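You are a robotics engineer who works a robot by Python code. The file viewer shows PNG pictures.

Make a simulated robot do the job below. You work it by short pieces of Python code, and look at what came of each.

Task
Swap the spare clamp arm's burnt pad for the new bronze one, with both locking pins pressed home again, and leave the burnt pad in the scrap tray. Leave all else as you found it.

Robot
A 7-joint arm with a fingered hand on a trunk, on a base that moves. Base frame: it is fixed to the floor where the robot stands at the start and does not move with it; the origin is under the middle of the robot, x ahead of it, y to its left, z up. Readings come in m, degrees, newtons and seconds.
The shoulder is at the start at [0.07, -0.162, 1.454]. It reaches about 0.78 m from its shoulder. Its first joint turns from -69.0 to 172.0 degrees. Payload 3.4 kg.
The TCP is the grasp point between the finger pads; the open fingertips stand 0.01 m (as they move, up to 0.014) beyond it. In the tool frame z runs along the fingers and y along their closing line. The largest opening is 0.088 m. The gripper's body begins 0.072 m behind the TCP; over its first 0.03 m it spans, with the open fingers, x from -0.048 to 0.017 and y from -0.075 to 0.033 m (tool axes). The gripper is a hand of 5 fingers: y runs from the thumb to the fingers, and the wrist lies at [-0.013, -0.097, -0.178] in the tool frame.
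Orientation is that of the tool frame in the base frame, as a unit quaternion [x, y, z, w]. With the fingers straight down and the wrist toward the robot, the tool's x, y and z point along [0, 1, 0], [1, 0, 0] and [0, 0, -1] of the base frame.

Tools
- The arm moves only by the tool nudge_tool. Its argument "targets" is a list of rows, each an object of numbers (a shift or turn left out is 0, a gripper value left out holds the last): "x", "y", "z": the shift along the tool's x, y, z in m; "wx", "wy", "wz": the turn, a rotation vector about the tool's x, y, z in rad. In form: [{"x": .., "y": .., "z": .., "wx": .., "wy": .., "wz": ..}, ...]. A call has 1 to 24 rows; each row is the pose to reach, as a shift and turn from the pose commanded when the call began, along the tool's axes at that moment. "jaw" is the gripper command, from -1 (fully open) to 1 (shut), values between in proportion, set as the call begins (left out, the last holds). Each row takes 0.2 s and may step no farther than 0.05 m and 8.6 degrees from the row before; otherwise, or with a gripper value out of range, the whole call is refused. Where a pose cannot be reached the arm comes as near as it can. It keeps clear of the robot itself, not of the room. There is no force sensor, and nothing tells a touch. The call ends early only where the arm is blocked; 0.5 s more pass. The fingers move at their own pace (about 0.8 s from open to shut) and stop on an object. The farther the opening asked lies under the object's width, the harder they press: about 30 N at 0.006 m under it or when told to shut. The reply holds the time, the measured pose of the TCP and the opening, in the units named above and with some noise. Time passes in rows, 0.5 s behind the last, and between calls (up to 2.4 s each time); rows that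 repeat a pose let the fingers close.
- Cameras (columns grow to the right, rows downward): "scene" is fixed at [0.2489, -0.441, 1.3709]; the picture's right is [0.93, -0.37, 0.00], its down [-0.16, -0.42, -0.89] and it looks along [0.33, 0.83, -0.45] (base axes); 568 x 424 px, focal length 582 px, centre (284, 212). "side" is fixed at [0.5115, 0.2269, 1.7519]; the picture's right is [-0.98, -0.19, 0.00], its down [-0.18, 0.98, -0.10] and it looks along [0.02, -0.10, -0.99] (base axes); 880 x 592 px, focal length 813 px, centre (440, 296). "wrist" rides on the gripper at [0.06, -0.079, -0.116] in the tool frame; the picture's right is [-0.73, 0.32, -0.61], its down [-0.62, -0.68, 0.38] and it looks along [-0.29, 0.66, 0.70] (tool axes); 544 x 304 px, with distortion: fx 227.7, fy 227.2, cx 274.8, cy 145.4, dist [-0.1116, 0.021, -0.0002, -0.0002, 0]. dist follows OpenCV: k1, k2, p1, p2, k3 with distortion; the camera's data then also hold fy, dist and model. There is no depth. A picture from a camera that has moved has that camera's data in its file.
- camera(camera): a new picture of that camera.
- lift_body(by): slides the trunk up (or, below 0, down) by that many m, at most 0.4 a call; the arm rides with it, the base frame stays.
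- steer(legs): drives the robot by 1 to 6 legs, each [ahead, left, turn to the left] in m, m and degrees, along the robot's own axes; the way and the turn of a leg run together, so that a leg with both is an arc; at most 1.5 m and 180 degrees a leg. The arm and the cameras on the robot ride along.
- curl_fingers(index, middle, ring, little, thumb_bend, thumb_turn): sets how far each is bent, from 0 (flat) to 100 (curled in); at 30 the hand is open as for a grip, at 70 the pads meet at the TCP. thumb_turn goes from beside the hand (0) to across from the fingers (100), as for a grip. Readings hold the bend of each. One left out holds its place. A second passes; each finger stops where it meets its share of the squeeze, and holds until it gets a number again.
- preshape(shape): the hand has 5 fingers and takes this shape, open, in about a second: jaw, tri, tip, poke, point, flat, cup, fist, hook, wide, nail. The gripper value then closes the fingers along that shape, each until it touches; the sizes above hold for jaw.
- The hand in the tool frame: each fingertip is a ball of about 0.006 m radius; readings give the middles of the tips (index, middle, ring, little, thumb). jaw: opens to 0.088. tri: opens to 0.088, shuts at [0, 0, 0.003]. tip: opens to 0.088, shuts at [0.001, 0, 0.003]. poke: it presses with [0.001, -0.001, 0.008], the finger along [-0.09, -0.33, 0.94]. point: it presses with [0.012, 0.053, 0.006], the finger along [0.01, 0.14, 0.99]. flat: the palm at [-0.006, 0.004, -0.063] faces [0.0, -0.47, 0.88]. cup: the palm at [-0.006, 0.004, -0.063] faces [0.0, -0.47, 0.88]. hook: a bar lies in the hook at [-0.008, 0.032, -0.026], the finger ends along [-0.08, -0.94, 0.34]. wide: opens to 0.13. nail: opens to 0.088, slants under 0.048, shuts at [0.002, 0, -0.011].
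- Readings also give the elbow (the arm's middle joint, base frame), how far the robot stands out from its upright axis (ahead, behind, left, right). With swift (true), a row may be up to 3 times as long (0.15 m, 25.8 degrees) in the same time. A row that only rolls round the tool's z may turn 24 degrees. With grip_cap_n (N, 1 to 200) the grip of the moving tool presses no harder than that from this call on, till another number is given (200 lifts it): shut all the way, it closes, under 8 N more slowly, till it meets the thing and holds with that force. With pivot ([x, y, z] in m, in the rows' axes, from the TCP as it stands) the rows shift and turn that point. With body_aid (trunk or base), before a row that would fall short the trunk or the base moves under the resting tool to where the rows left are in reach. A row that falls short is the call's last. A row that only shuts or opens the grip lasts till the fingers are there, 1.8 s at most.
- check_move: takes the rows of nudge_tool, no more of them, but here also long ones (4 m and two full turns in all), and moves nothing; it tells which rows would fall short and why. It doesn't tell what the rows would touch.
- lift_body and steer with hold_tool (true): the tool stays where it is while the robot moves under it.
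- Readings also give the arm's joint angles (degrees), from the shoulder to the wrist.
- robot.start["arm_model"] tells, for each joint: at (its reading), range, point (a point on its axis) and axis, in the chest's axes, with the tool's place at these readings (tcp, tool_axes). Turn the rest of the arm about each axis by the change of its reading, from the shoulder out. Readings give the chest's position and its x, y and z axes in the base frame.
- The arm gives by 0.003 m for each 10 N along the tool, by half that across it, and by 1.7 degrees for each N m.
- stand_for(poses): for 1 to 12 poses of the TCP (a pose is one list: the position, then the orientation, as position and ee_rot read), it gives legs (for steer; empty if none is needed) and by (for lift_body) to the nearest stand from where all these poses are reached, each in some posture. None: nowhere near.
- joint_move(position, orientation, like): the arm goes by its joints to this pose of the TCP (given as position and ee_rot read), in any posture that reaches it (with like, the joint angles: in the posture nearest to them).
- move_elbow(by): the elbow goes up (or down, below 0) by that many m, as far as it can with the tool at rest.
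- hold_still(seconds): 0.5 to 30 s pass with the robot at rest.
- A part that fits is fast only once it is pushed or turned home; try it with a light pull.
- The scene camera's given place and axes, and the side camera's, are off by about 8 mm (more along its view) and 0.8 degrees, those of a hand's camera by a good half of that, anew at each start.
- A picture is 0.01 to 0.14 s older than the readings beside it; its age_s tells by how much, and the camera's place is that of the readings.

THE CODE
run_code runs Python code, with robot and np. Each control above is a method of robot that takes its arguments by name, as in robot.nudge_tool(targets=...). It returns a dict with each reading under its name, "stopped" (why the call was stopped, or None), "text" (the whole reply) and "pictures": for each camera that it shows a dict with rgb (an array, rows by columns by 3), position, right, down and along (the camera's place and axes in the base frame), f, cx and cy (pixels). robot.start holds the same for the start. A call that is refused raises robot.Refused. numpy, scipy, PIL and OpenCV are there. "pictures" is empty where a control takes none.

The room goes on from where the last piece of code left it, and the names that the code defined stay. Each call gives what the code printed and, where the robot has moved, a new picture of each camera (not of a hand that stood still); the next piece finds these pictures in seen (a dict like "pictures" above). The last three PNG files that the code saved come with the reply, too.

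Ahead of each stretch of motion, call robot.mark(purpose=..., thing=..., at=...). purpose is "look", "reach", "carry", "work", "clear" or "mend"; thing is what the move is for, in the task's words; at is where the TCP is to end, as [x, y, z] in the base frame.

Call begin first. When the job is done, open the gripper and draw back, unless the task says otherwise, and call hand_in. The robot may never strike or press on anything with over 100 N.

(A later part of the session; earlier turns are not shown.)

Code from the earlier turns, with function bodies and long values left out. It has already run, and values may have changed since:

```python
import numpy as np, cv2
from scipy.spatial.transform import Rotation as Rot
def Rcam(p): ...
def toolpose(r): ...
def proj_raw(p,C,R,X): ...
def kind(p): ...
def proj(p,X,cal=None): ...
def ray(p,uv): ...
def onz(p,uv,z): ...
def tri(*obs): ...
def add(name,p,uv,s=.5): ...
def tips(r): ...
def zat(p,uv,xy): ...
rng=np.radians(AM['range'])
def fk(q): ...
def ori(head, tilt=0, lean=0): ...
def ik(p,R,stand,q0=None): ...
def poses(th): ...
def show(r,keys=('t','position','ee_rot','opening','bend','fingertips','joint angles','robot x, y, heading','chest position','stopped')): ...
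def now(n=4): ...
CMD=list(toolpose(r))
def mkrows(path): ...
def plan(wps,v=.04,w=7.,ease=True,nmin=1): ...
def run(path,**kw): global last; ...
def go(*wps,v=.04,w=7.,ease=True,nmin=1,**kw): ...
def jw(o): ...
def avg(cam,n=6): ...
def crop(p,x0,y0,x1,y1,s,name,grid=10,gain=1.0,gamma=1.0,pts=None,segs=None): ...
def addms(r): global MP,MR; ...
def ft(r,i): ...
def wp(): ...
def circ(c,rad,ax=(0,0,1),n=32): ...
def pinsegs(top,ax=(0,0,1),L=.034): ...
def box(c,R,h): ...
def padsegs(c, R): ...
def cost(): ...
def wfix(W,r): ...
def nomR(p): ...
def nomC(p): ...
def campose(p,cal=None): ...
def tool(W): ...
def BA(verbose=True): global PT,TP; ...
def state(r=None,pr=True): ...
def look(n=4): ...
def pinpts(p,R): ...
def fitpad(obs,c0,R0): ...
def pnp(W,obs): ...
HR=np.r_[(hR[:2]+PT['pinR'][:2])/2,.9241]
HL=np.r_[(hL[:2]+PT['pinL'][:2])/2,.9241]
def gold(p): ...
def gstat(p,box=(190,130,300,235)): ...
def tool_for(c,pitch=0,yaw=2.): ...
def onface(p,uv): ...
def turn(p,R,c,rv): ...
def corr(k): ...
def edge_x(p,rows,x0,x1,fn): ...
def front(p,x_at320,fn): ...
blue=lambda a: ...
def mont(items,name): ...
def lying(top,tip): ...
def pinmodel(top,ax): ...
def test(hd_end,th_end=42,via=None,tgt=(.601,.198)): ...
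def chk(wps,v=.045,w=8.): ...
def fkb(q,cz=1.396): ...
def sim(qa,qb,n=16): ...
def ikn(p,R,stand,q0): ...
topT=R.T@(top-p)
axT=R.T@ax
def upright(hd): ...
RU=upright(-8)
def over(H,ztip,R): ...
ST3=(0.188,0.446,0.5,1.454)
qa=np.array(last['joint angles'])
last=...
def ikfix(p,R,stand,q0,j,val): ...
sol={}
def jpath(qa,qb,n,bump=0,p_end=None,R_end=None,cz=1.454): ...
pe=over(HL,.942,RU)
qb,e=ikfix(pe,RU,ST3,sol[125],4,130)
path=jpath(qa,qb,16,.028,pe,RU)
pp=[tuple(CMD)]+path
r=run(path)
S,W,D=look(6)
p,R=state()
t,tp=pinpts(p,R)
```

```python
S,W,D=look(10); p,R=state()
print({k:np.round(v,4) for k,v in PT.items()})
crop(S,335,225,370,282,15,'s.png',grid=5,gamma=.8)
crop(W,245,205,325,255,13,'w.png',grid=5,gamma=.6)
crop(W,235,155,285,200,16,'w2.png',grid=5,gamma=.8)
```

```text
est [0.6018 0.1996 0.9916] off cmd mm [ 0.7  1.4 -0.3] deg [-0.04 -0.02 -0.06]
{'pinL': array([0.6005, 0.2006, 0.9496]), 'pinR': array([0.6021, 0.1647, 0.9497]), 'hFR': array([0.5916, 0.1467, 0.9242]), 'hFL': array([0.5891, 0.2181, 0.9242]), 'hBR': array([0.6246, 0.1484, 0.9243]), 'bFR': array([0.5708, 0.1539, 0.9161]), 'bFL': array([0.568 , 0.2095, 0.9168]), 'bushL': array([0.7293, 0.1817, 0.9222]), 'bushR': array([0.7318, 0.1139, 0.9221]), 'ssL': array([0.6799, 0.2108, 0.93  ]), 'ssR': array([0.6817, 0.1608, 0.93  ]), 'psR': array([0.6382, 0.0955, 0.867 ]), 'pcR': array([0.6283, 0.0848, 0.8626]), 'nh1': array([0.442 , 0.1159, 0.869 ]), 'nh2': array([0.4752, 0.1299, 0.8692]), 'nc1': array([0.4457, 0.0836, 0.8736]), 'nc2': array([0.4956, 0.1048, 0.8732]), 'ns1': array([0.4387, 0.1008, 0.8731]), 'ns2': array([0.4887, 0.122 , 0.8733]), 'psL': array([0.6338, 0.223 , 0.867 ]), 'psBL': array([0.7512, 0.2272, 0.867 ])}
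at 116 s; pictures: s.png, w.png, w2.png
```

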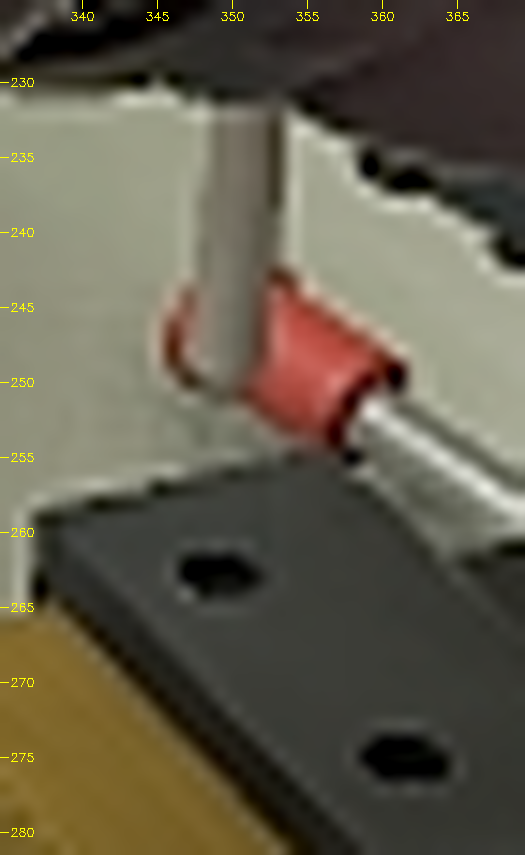

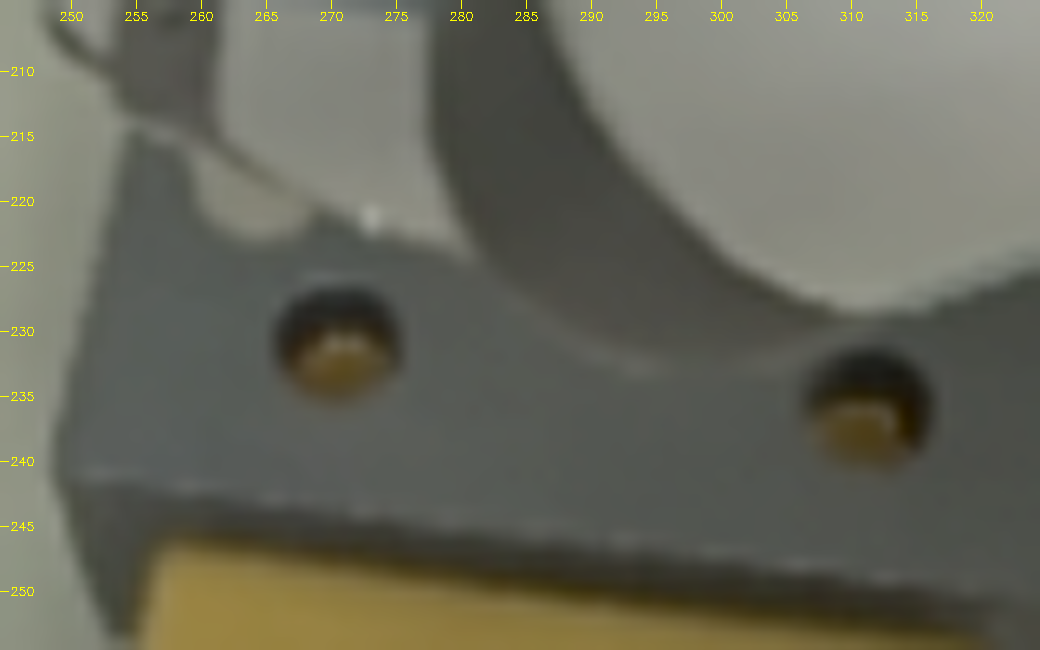

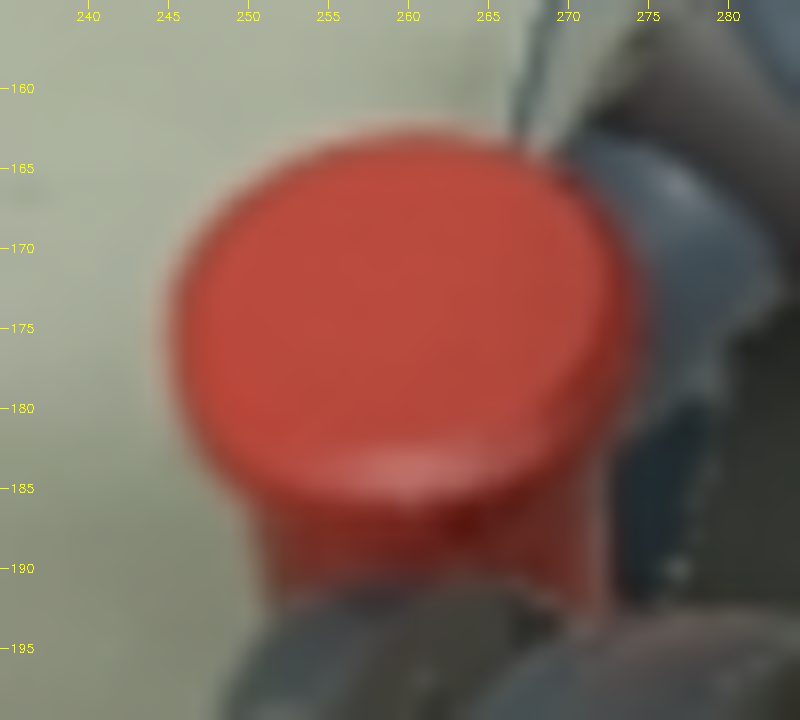

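```python
pnp(W,[(HL,(270.5,231.0)),(HR,(311.3,235.9))])
p,R=tool(W); print('tool',p,(p-CMD[0])*1000)
e58=tri((W,(264.3,218.3)),(S,(349.6,249.0))); top=tri((W,(259.4,173.2)),(D,(343.7,333.7)))
print('e58',e58,proj(W,e58),proj(S,e58)); print('top',top,proj(W,top),proj(D,top))
ax=(e58-top); print(np.linalg.norm(ax)); ax/=np.linalg.norm(ax); print(ax,np.degrees(np.arccos(-ax[2])))
print('hole scene',proj(S,HL),'off mm',(e58-HL)*1000)
print('tool frame',R.T@(top-p),R.T@ax)
```

```text
wrist pose fix [-0.6 -0.  -0.1] [-0.05 -0.01 -0.  ] res [-0.1, 0.1, 0.1, -0.0]
tool [0.6010652  0.19960769 0.99140783] [ 0.032512    1.37148399 -0.47873303]
e58 [0.60149473 0.20486019 0.94533608] [[264.43888364 217.95607499]] [[349.41325111 249.07888574]]
top [0.60202636 0.20356295 1.00389005] [[259.45015289 173.18502547]] [[343.7095426  333.73444847]]
0.058570751963688654
[-0.00907664  0.02214821 -0.99971349] 1.3715586009355876
hole scene [[349.1132171  262.93581165]] off mm [ 1.08327267  3.91700961 21.23607949]
tool frame [ 0.01148829  0.0004994  -0.00633588] [-0.66839585 -0.02027669  0.74352932]
at 116 s; pictures: none, as the robot has not moved
```

```python
topT=R.T@(top-p); axT=R.T@ax
rv=np.degrees(np.cross(ax,[0,0,-1.]))*.8
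c=e58-(p-CMD[0])
p1,R1=turn(CMD[0],CMD[1],c,rv)
p1=p1+np.array([HL[0]-e58[0],HL[1]-e58[1],-.0153])
robot.mark(purpose='carry',thing='first locking pin',at=[float(x) for x in p1])
r=go((p1+[0,0,.006],R1),(p1,R1),v=.005)
S,W,D=look(10); p,R=state()
t,tp=pinpts(p,R); print(t,tp)
crop(S,335,230,370,282,16,'s.png',grid=5,gamma=.8)
crop(W,240,205,325,250,12,'w.png',grid=5,gamma=.6)
crop(D,325,315,370,355,16,'d.png',grid=5,segs=pinsegs(t,-R@axT)[:64])
```

```text
t 117.6 pos [0.5975 0.1964 0.9785] err mm [-2.1  1.3  1.8] rot err [-0.1 -0.1 -0.2] open 0.0131 stopped None q [2.6, 57.6, -44.4, 83.6, 153.8, -9.8, -52.1]
est [0.5977 0.1967 0.978 ] off cmd mm [-1.9  1.6  1.4] deg [-0.1  -0.14 -0.1 ]
[0.59858499 0.20090925 0.99044124] [0.59865012 0.20112477 0.92844165]
at 118 s; pictures: scene, wrist, side, s.png, w.png, d.png
```

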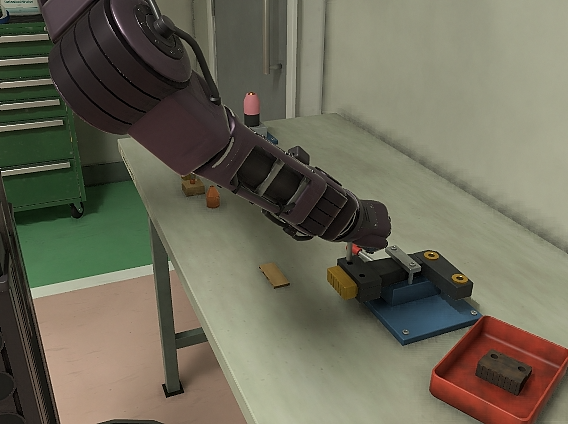

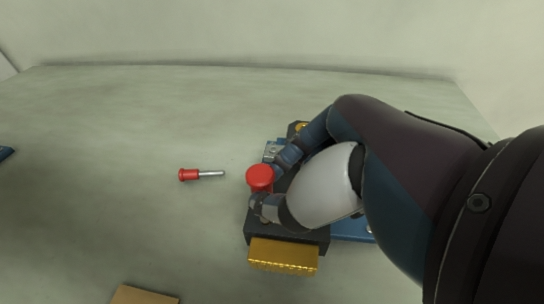

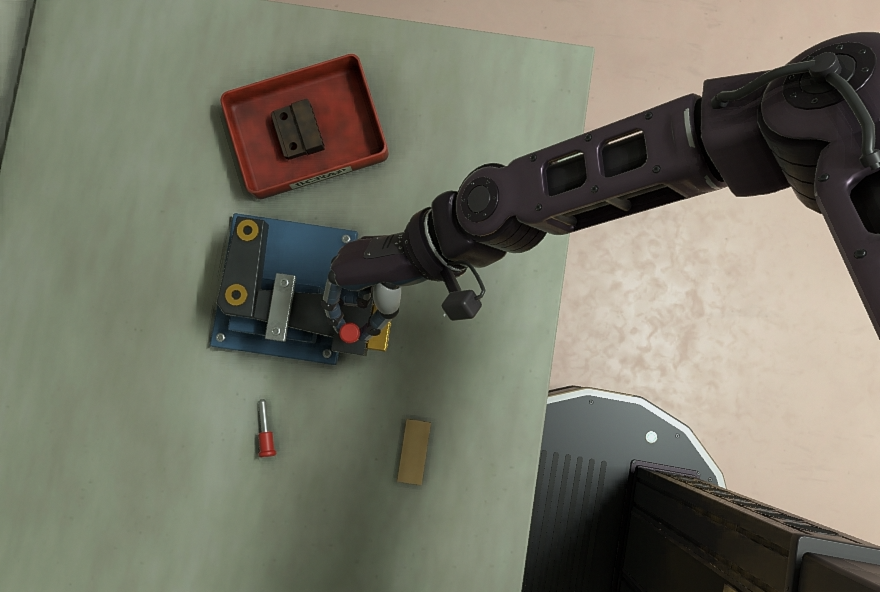

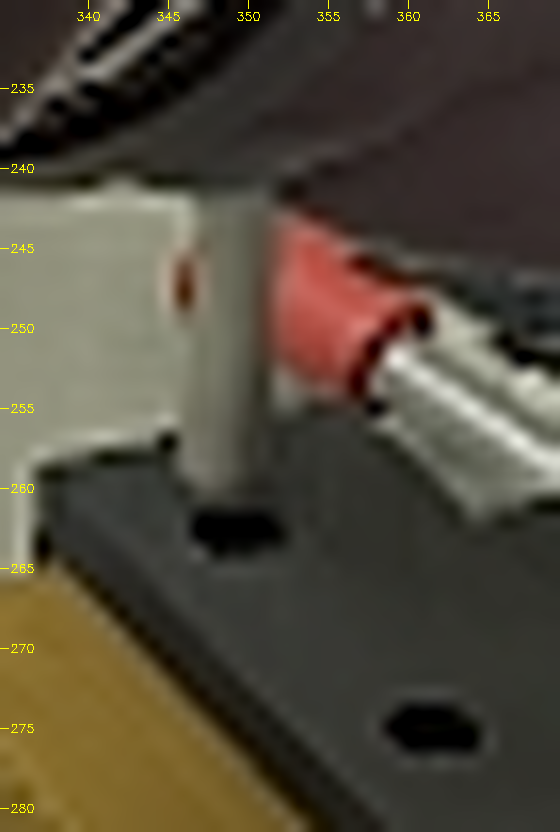

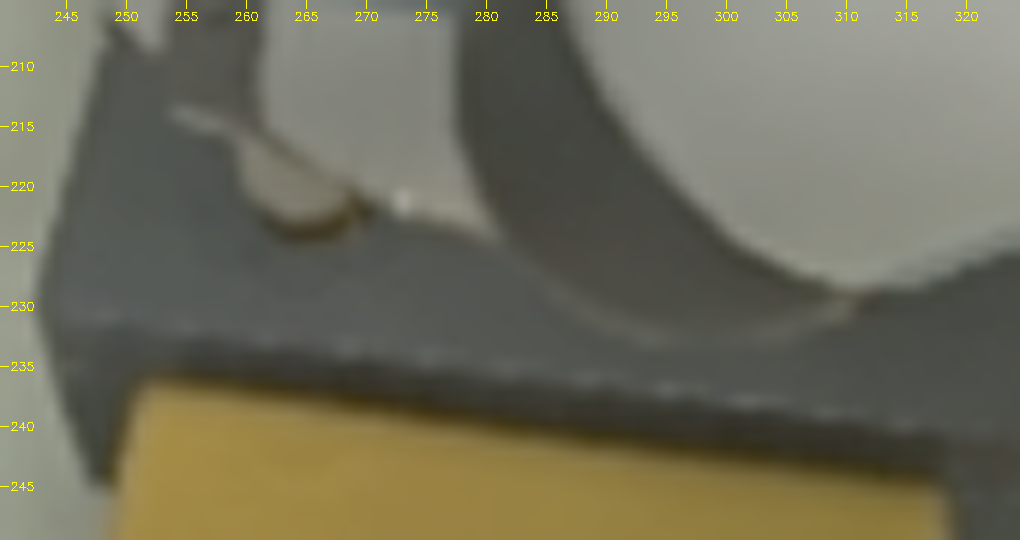

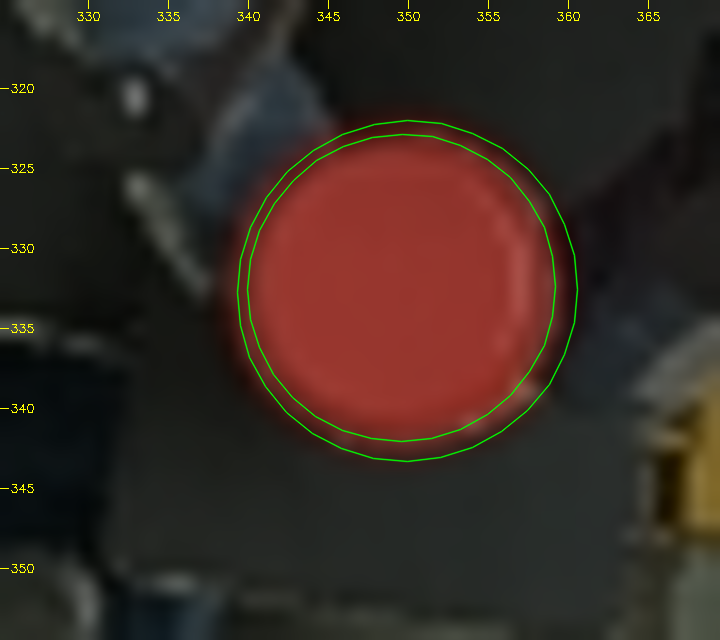

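```python
print(proj(W,HL))
pnp(W,[(HL,(265.2,219.8))])
p,R=tool(W); print('tool',p,(p-CMD[0])*1000)
e58=tri((W,(264.3,218.3)),(S,(348.3,258.3))); top=tri((W,(259.4,173.2)),(D,(349.0,332.3)))
print('e58',e58,proj(W,e58),proj(S,e58)); print('top',top,proj(W,top),proj(D,top))
print('off mm',(e58-HL)*1000,(top-HL)*1000, 'model',(p+R@(topT+.058*axT)-HL)*1000)
```

```text
[[265.61133571 220.52401413]]
wrist pose fix [-0.3 -0.3 -0.2] [-0.03  0.02 -0.01] res [0.0, 0.1]
tool [0.59735948 0.19634203 0.97775892] [-2.25508263  1.20576102  1.09086384]
e58 [0.59787836 0.20052598 0.93261621] [[264.4967231  217.78824258]] [[348.0292107  258.42299278]]
top [0.59932948 0.20087565 0.98873065] [[259.50310116 173.17354257]] [[349.01704982 332.37012742]]
off mm [-2.53309973 -0.41719926  8.51620929] [-1.0819735  -0.06752143 64.63065311] model [-2.17580687 -0.23199735  8.07226162]
at 118 s; pictures: none, as the robot has not moved
```

```python
p1=CMD[0]+[.0019,.0002,-.0035]
r=go((p1,CMD[1]),v=.002)
S,W,D=look(10); p,R=state()
t,tp=pinpts(p,R); print((t-HL)*1000,(tp-HL)*1000, proj(W,HL))
crop(S,335,235,370,282,16,'s.png',grid=5,gamma=.8)
crop(W,240,205,295,245,16,'w.png',grid=5,gamma=.6)
crop(D,325,315,370,355,16,'d.png',grid=5,segs=pinsegs(HL+[0,0,t[2]-HL[2]])[:64])
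```

```text
t 118.6 pos [0.6011 0.1973 0.9732] err mm [-0.4  2.   0. ] rot err [ 0.1 -0.1 -0.2] open 0.0126 stopped None q [2.7, 56.5, -43.4, 82.2, 149.6, -10.7, -48.7]
est [0.6016 0.1972 0.9736] off cmd mm [0.  1.9 0.4] deg [-0.06 -0.1  -0.11]
[ 1.99109328  0.44490103 61.90677838] [ 2.01726827  0.69695292 -0.09270375] [[264.95283652 222.21696275]]
at 119 s; pictures: scene, wrist, side, s.png, w.png, d.png
```

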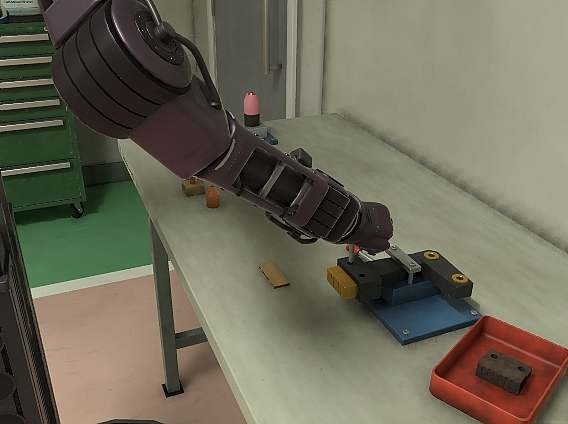

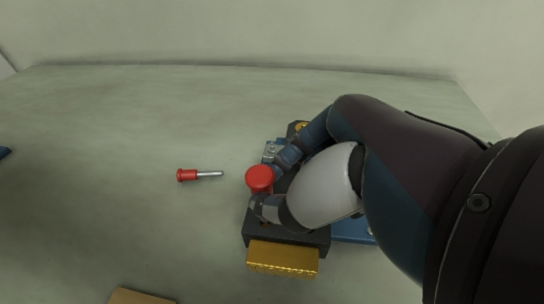

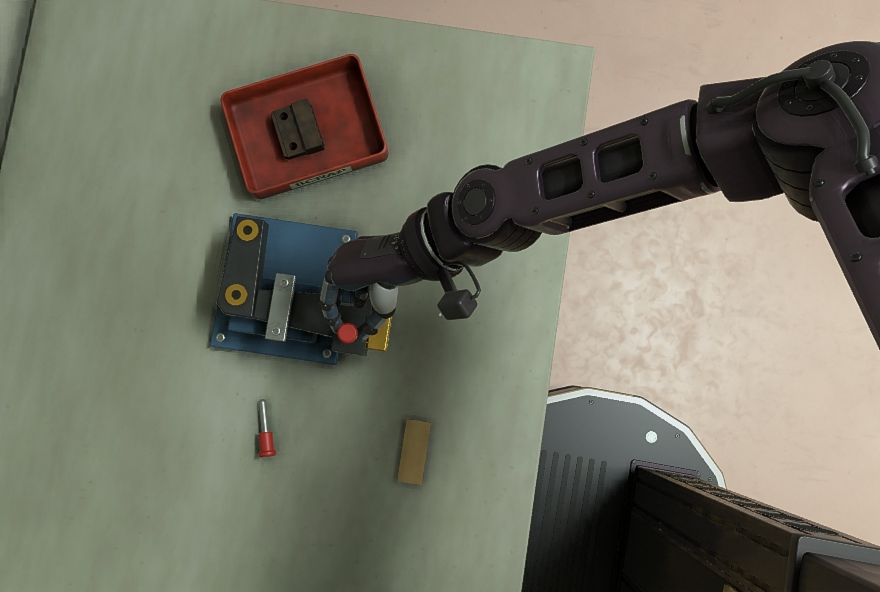

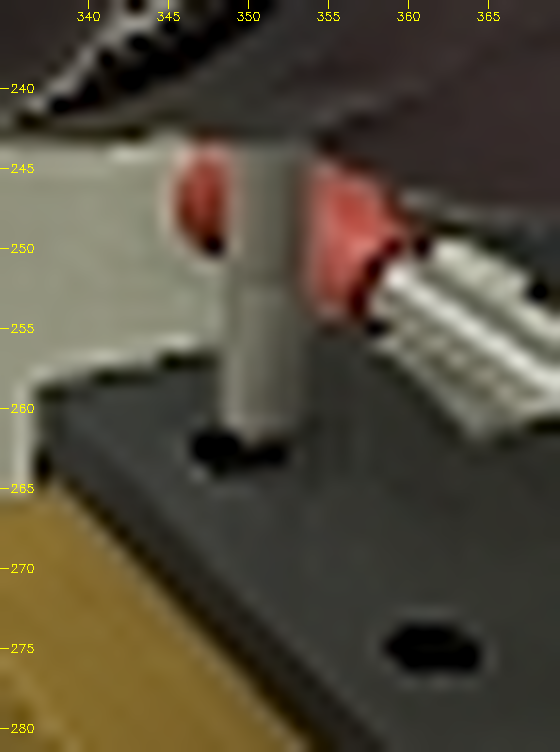

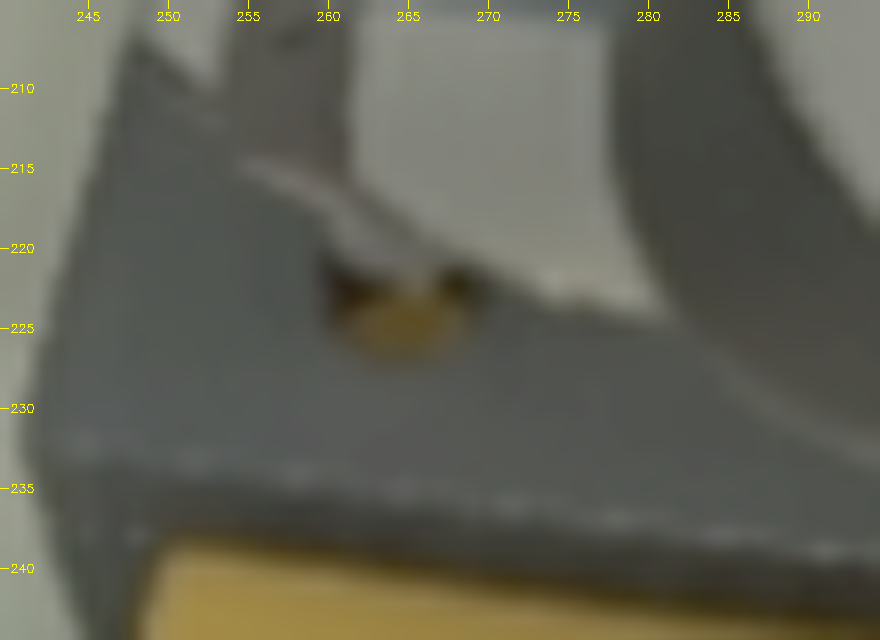

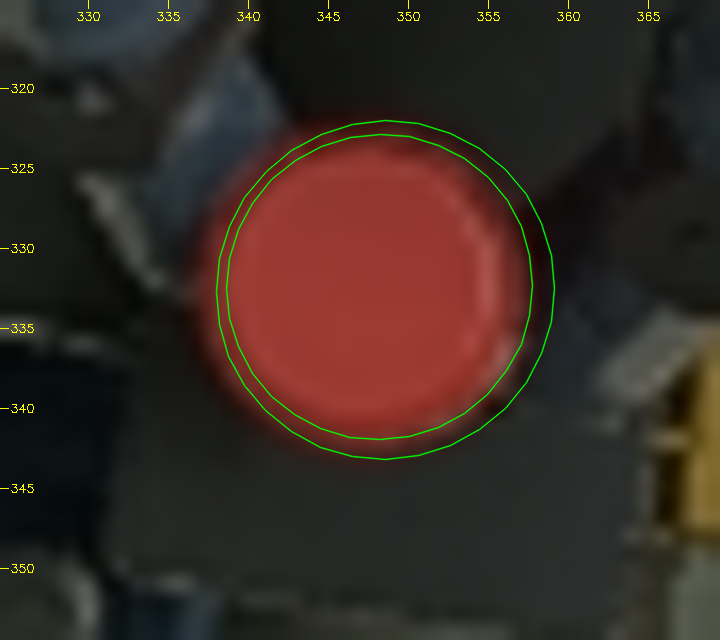

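```python
p0=CMD[0].copy(); R1=CMD[1]
r=run([(p0+[-.0014,-.0005,.0002],R1),(p0+[-.0014,-.0005,0],R1),(p0+[-.0014,-.0005,-.0015],R1),(p0+[-.0014,-.0005,-.003],R1)])
def view(H):
    global S,W,D,p,R,t,tp
    S,W,D=look(8); p,R=state()
    t,tp=pinpts(p,R); print('top',np.round((t-H)*1000,1),'tip',np.round((tp-H)*1000,1),'hole in wrist',proj(W,H),'chest',last['chest position'])
    u=proj(S,H)[0].astype(int); crop(S,u[0]-16,u[1]-30,u[0]+20,u[1]+18,16,'s.png',grid=5,gamma=.8)
    crop(W,235,155,295,240,10,'w.png',grid=5,gamma=.7)
    u=proj(D,H+[0,0,.05])[0].astype(int); crop(D,u[0]-22,u[1]-20,u[0]+40,u[1]+24,13,'d.png',grid=5,segs=pinsegs(H+[0,0,t[2]-H[2]])[:64])
view(HL)
```

```text
t 119.7 pos [0.601  0.196  0.9708] err mm [0.9 1.2 0.6] rot err [ 0.1 -0.1 -0.2] open 0.0127 stopped None q [0.0, 54.5, -38.4, 81.6, 139.1, -12.6, -40.8]
est [0.6002 0.1959 0.9711] off cmd mm [0.1 1.  1. ] deg [-0.1  -0.09 -0.03]
top [ 0.6 -0.9 59.5] tip [ 0.6 -0.7 -2.5] hole in wrist [[263.53658203 219.04296813]] chest [0.1886, 0.4442, 1.4545]
at 120 s; pictures: scene, wrist, side, s.png, w.png, d.png
```

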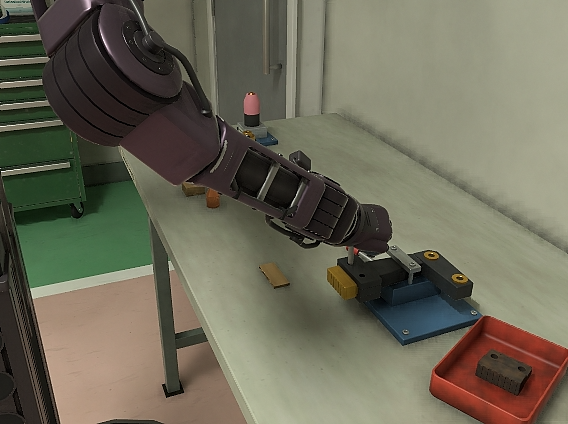

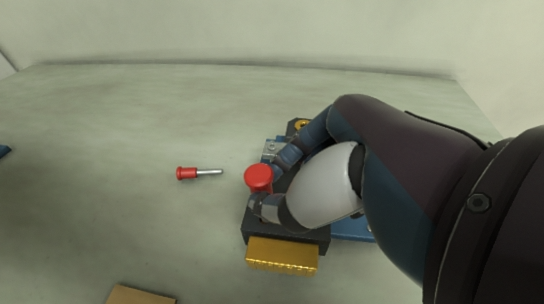

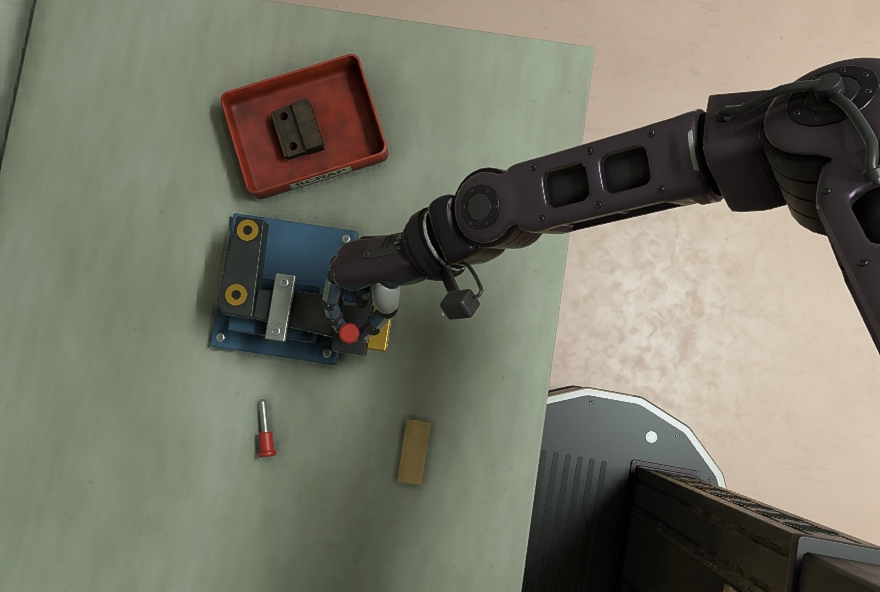

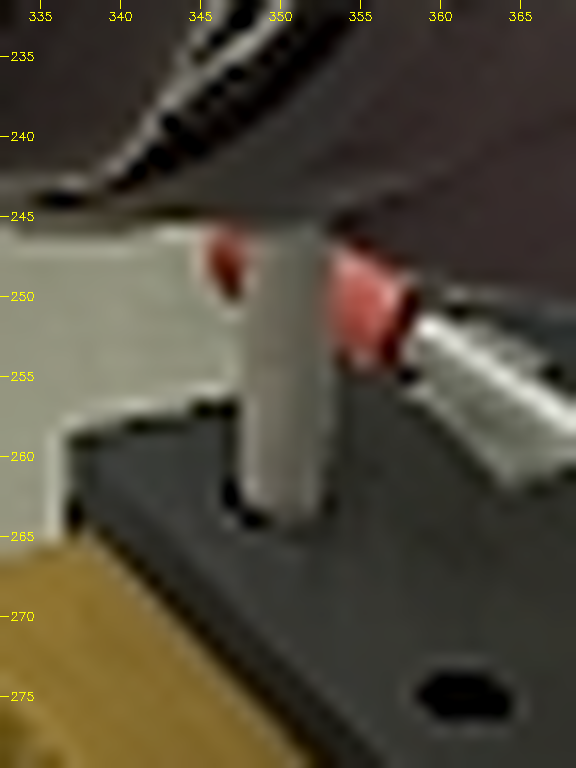

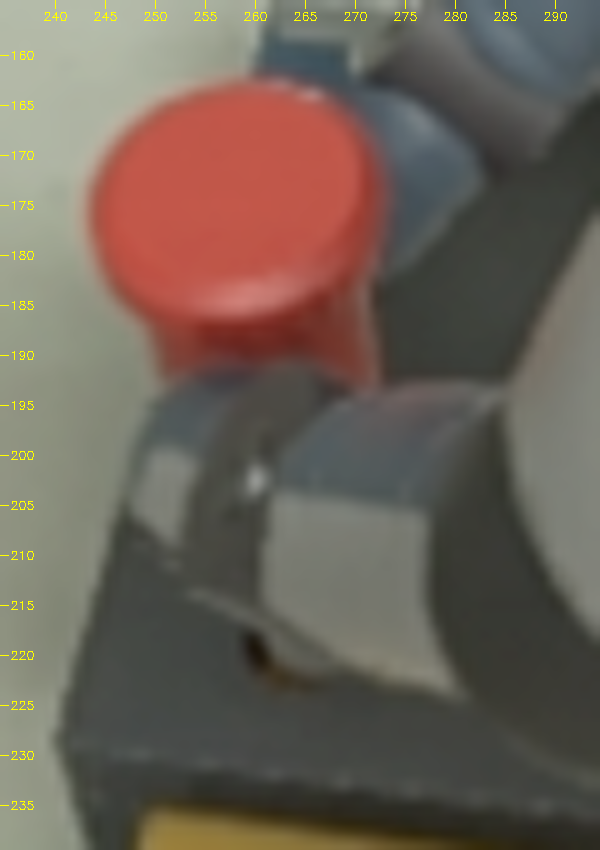

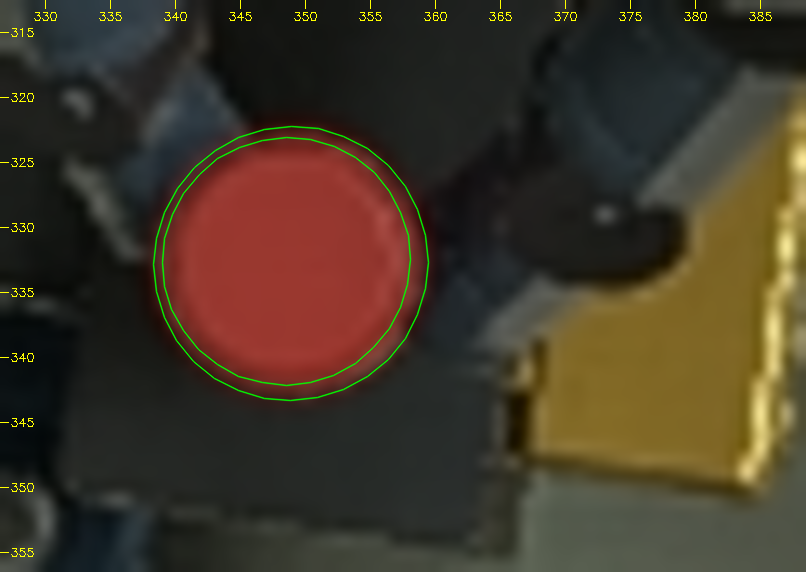

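```python
p0=CMD[0].copy(); R1=CMD[1]
robot.mark(purpose='work',thing='first locking pin',at=[float(x) for x in p0+[0,0,-.033]])
r=run([(p0+[-.0007,.001,0],R1),(p0+[-.0007,.001,-.001],R1),(p0+[-.0006,.001,-.003],R1),(p0+[-.0005,.001,-.005],R1)])
view(HL)
```

```text
t 121.0 pos [0.5988 0.1964 0.9653] err mm [-0.8  0.6  0.1] rot err [-0.1 -0.2 -0.1] open 0.0127 stopped None q [0.0, 53.2, -37.8, 80.0, 138.8, -13.4, -41.8]
est [0.5991 0.1957 0.9649] off cmd mm [-0.5 -0.1 -0.2] deg [-0.11 -0.17 -0.07]
top [-0.4 -1.  53.2] tip [-0.3 -0.8 -8.8] hole in wrist [[263.15373246 214.21594917]] chest [0.1892, 0.4439, 1.4544]
at 121 s; pictures: scene, wrist, side, s.png, w.png, d.png
```

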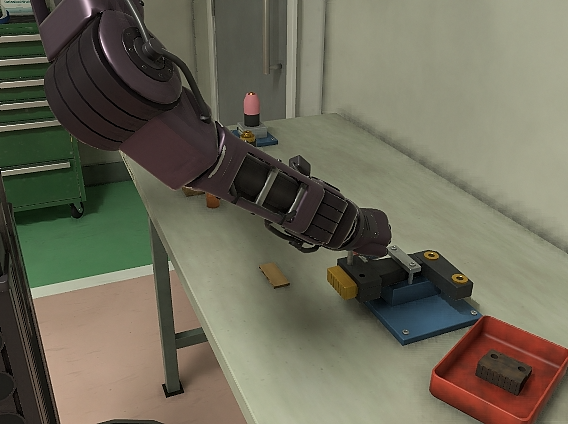

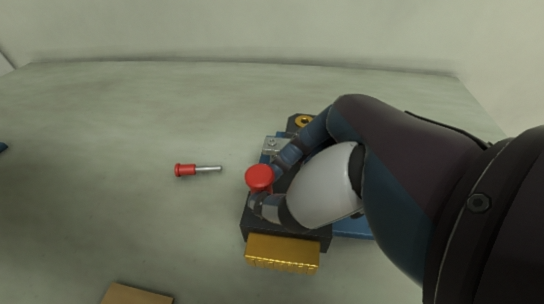

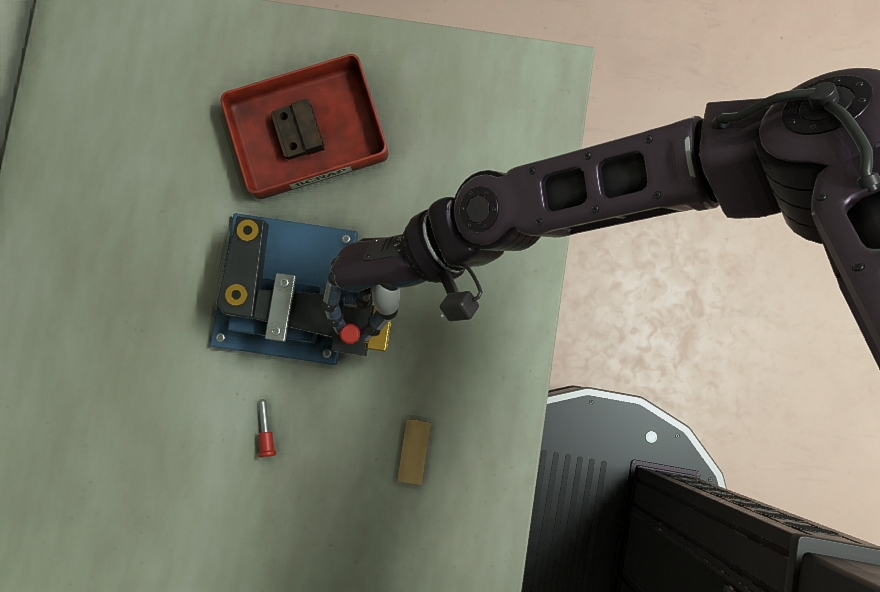

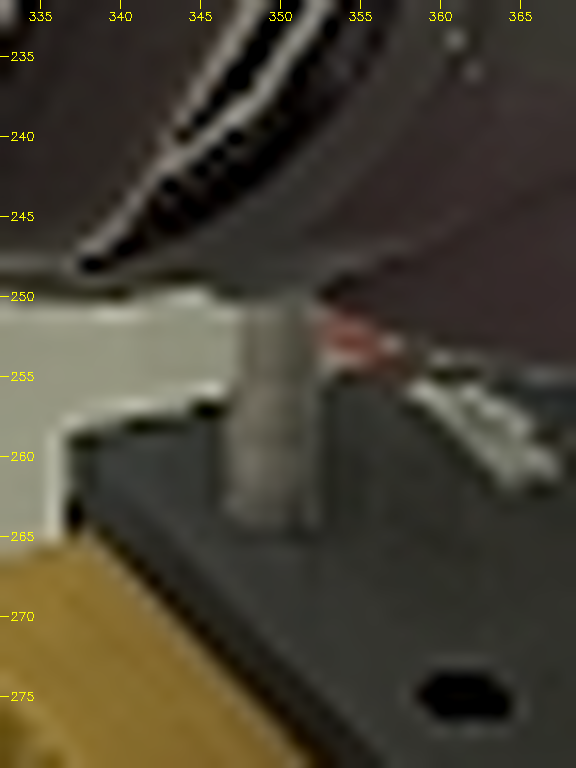

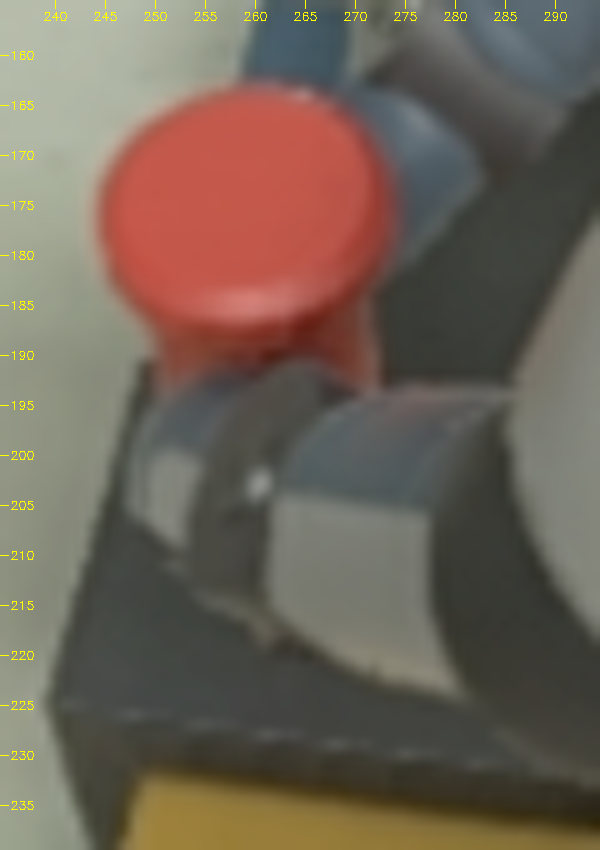

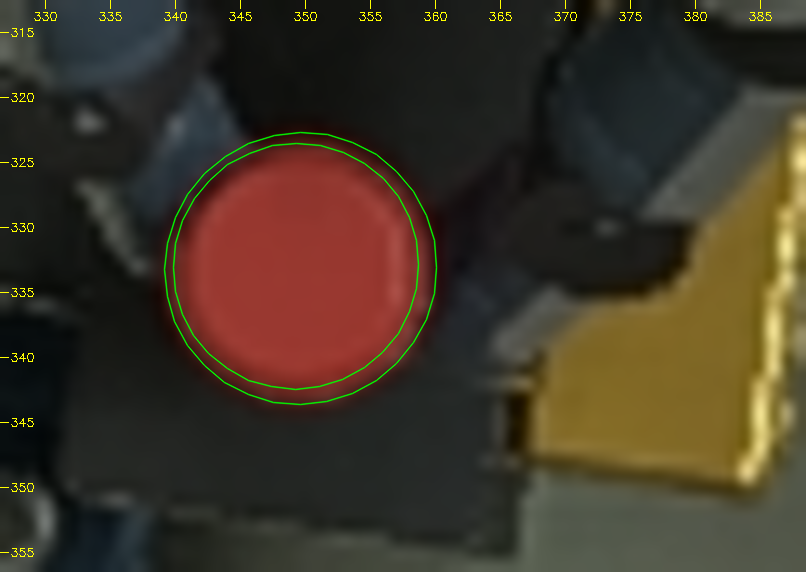

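```python
p0=CMD[0].copy(); R1=CMD[1]
r=go((p0+[0,0,-.012],R1),v=.003)
view(HL)
```

```text
t 122.2 pos [0.5984 0.1964 0.9537] err mm [-1.2  0.6  0.5] rot err [-0.2 -0.3 -0.1] open 0.0129 stopped None q [-0.5, 50.9, -36.0, 77.1, 138.4, -15.3, -43.6]
est [0.5986 0.196  0.9545] off cmd mm [-1.   0.1  1.3] deg [-0.02 -0.19 -0.14]
top [-1.  -0.8 42.8] tip [ -0.8  -0.5 -19.2] hole in wrist [[262.81060555 206.984977  ]] chest [0.1888, 0.4442, 1.4544]
at 122 s; pictures: scene, wrist, side, s.png, w.png, d.png
```

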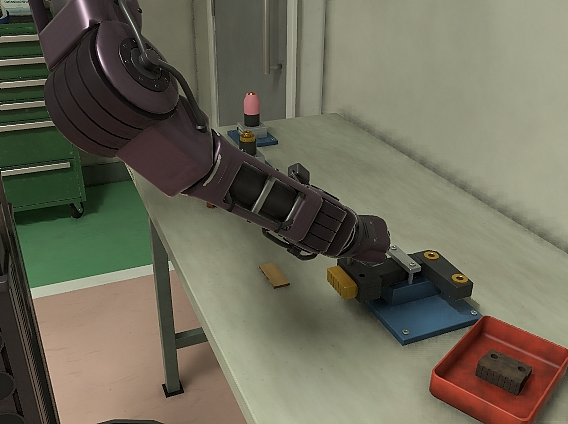

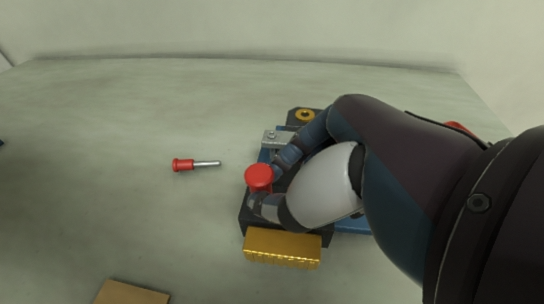

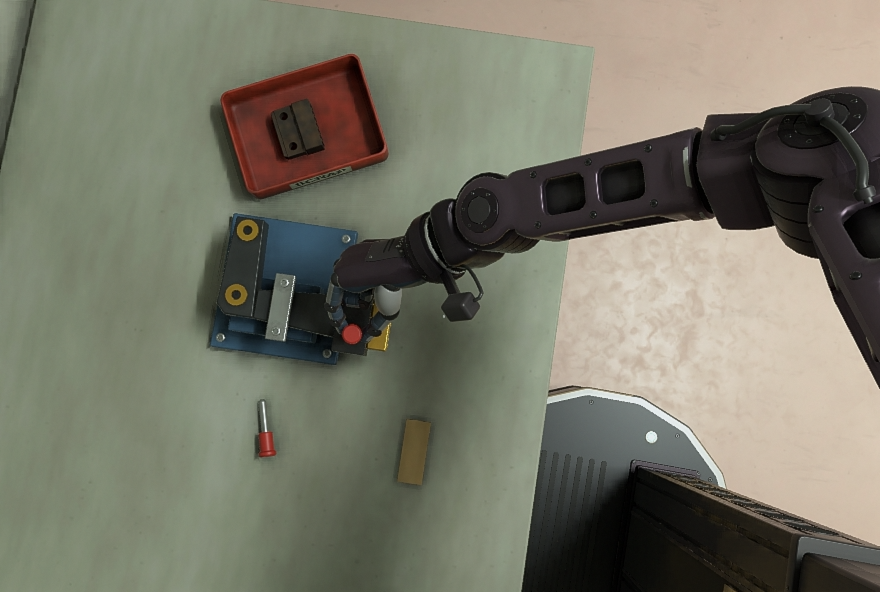

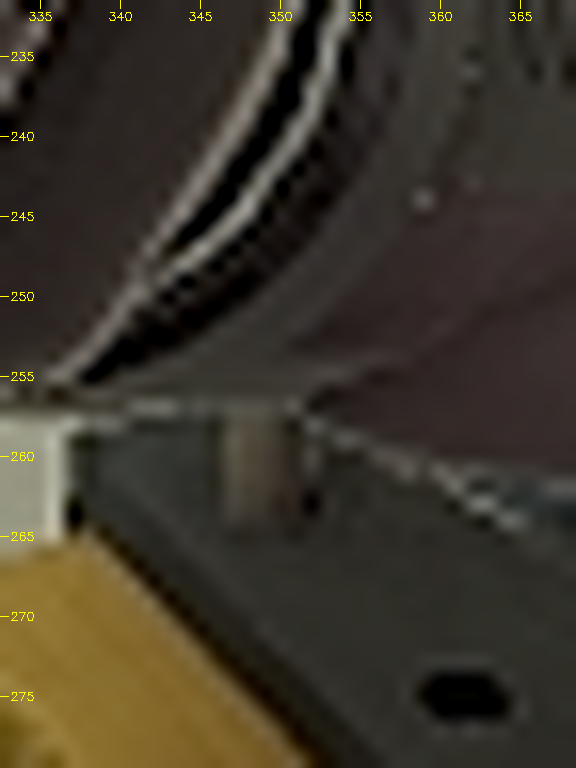

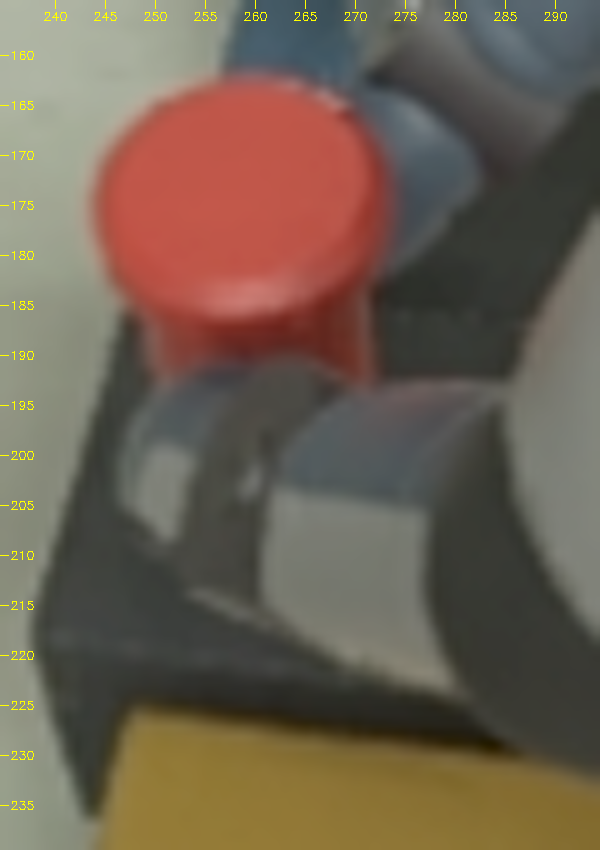

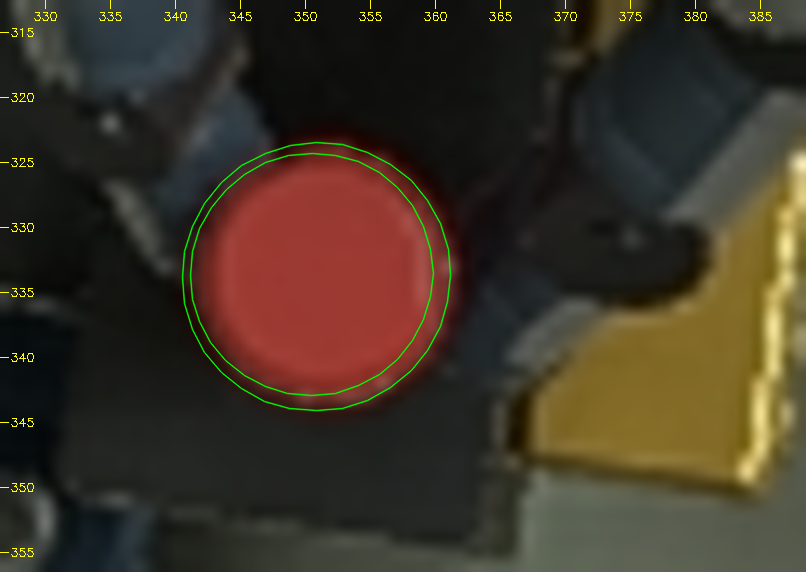

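```python
p0=CMD[0].copy(); R1=CMD[1]
r=go((p0+[.0008,0,-.005],R1),(p0+[.0009,0,-.0203],R1),v=.004)
view(HL)
print(proj(D,PT['pinL']),proj(W,PT['pinL']))
```

```text
t 124.3 pos [0.6005 0.1942 0.9313] err mm [-0.  -1.6 -1.6] rot err [-0.1 -0.1 -0.3] open 0.0109 stopped None q [0.2, 46.0, -33.5, 70.0, 137.5, -19.3, -47.4]
est [0.6002 0.1942 0.9318] off cmd mm [-0.4 -1.7 -1.1] deg [-0.18 -0.05 -0.19]
top [ 0.6 -2.6 20.1] tip [  0.6  -2.5 -41.9] hole in wrist [[257.67890019 191.48742878]] chest [0.1886, 0.4422, 1.4537]
[[352.39951979 334.2269914 ]] [[255.0066938  167.82215424]]
at 124 s; pictures: scene, wrist, side, s.png, w.png, d.png
```

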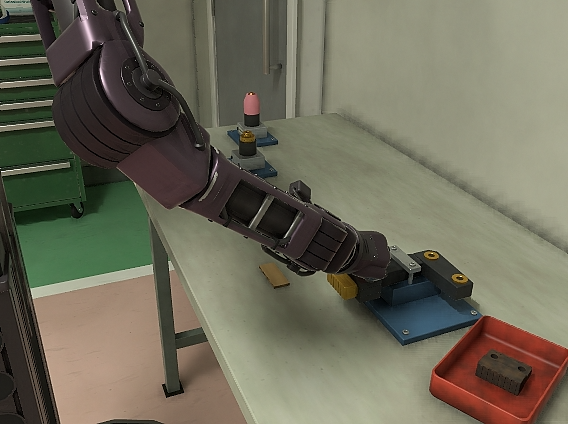

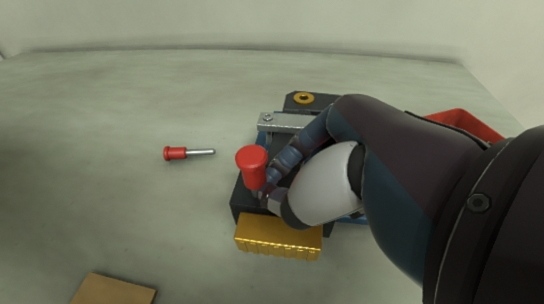

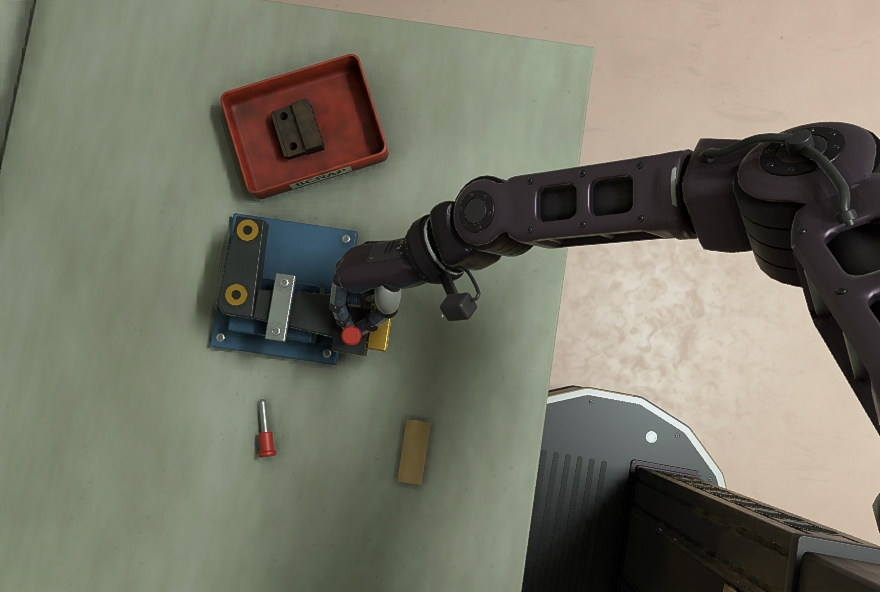

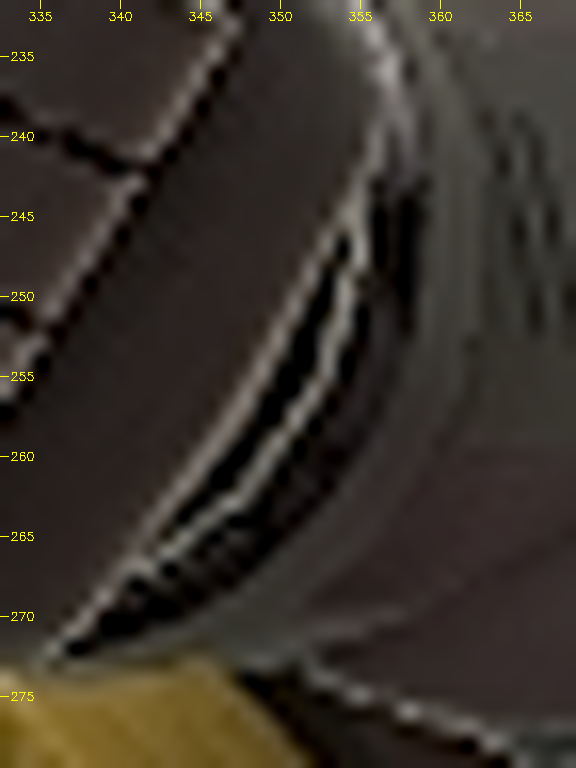

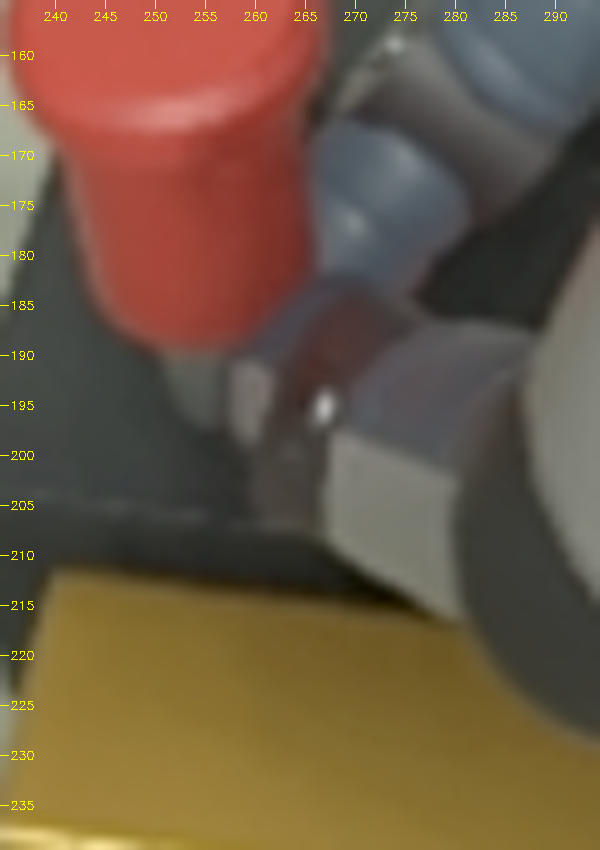

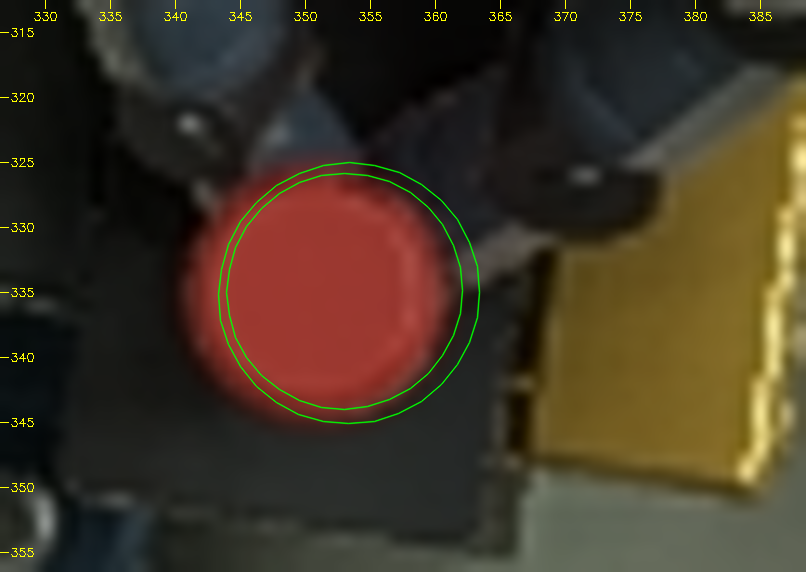

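```python
show(last)
crop(W,220,130,300,225,9,'w.png',grid=5,gamma=.7,segs=circ(HL,.0045))
crop(D,330,315,400,360,13,'d.png',grid=5)
print(front(D,390,blue))
```

```text
t : 124.3
position : [0.6005, 0.1942, 0.9313]
ee_rot : [0.703, 0.613, 0.278, -0.228]
opening : 0.0109
bend : [71.0, 100.0, 100.0, 100.0, 66.0, 100.0]
fingertips : [[0.0021, 0.005, 0.0014], [-0.007, -0.0017, -0.0495], [-0.0207, -0.0039, -0.0549], [-0.0306, -0.0052, -0.0608], [-0.0005, -0.0036, -0.0008]]
joint angles : [0.2, 46.0, -33.5, 70.0, 137.5, -19.3, -47.4]
robot x, y, heading : [0.1867, 0.4482, 0.4]
chest position : [0.1886, 0.4422, 1.4537]
stopped : None
[-2.03000e-01  3.90415e+02]
at 124 s; pictures: w.png, d.png
```

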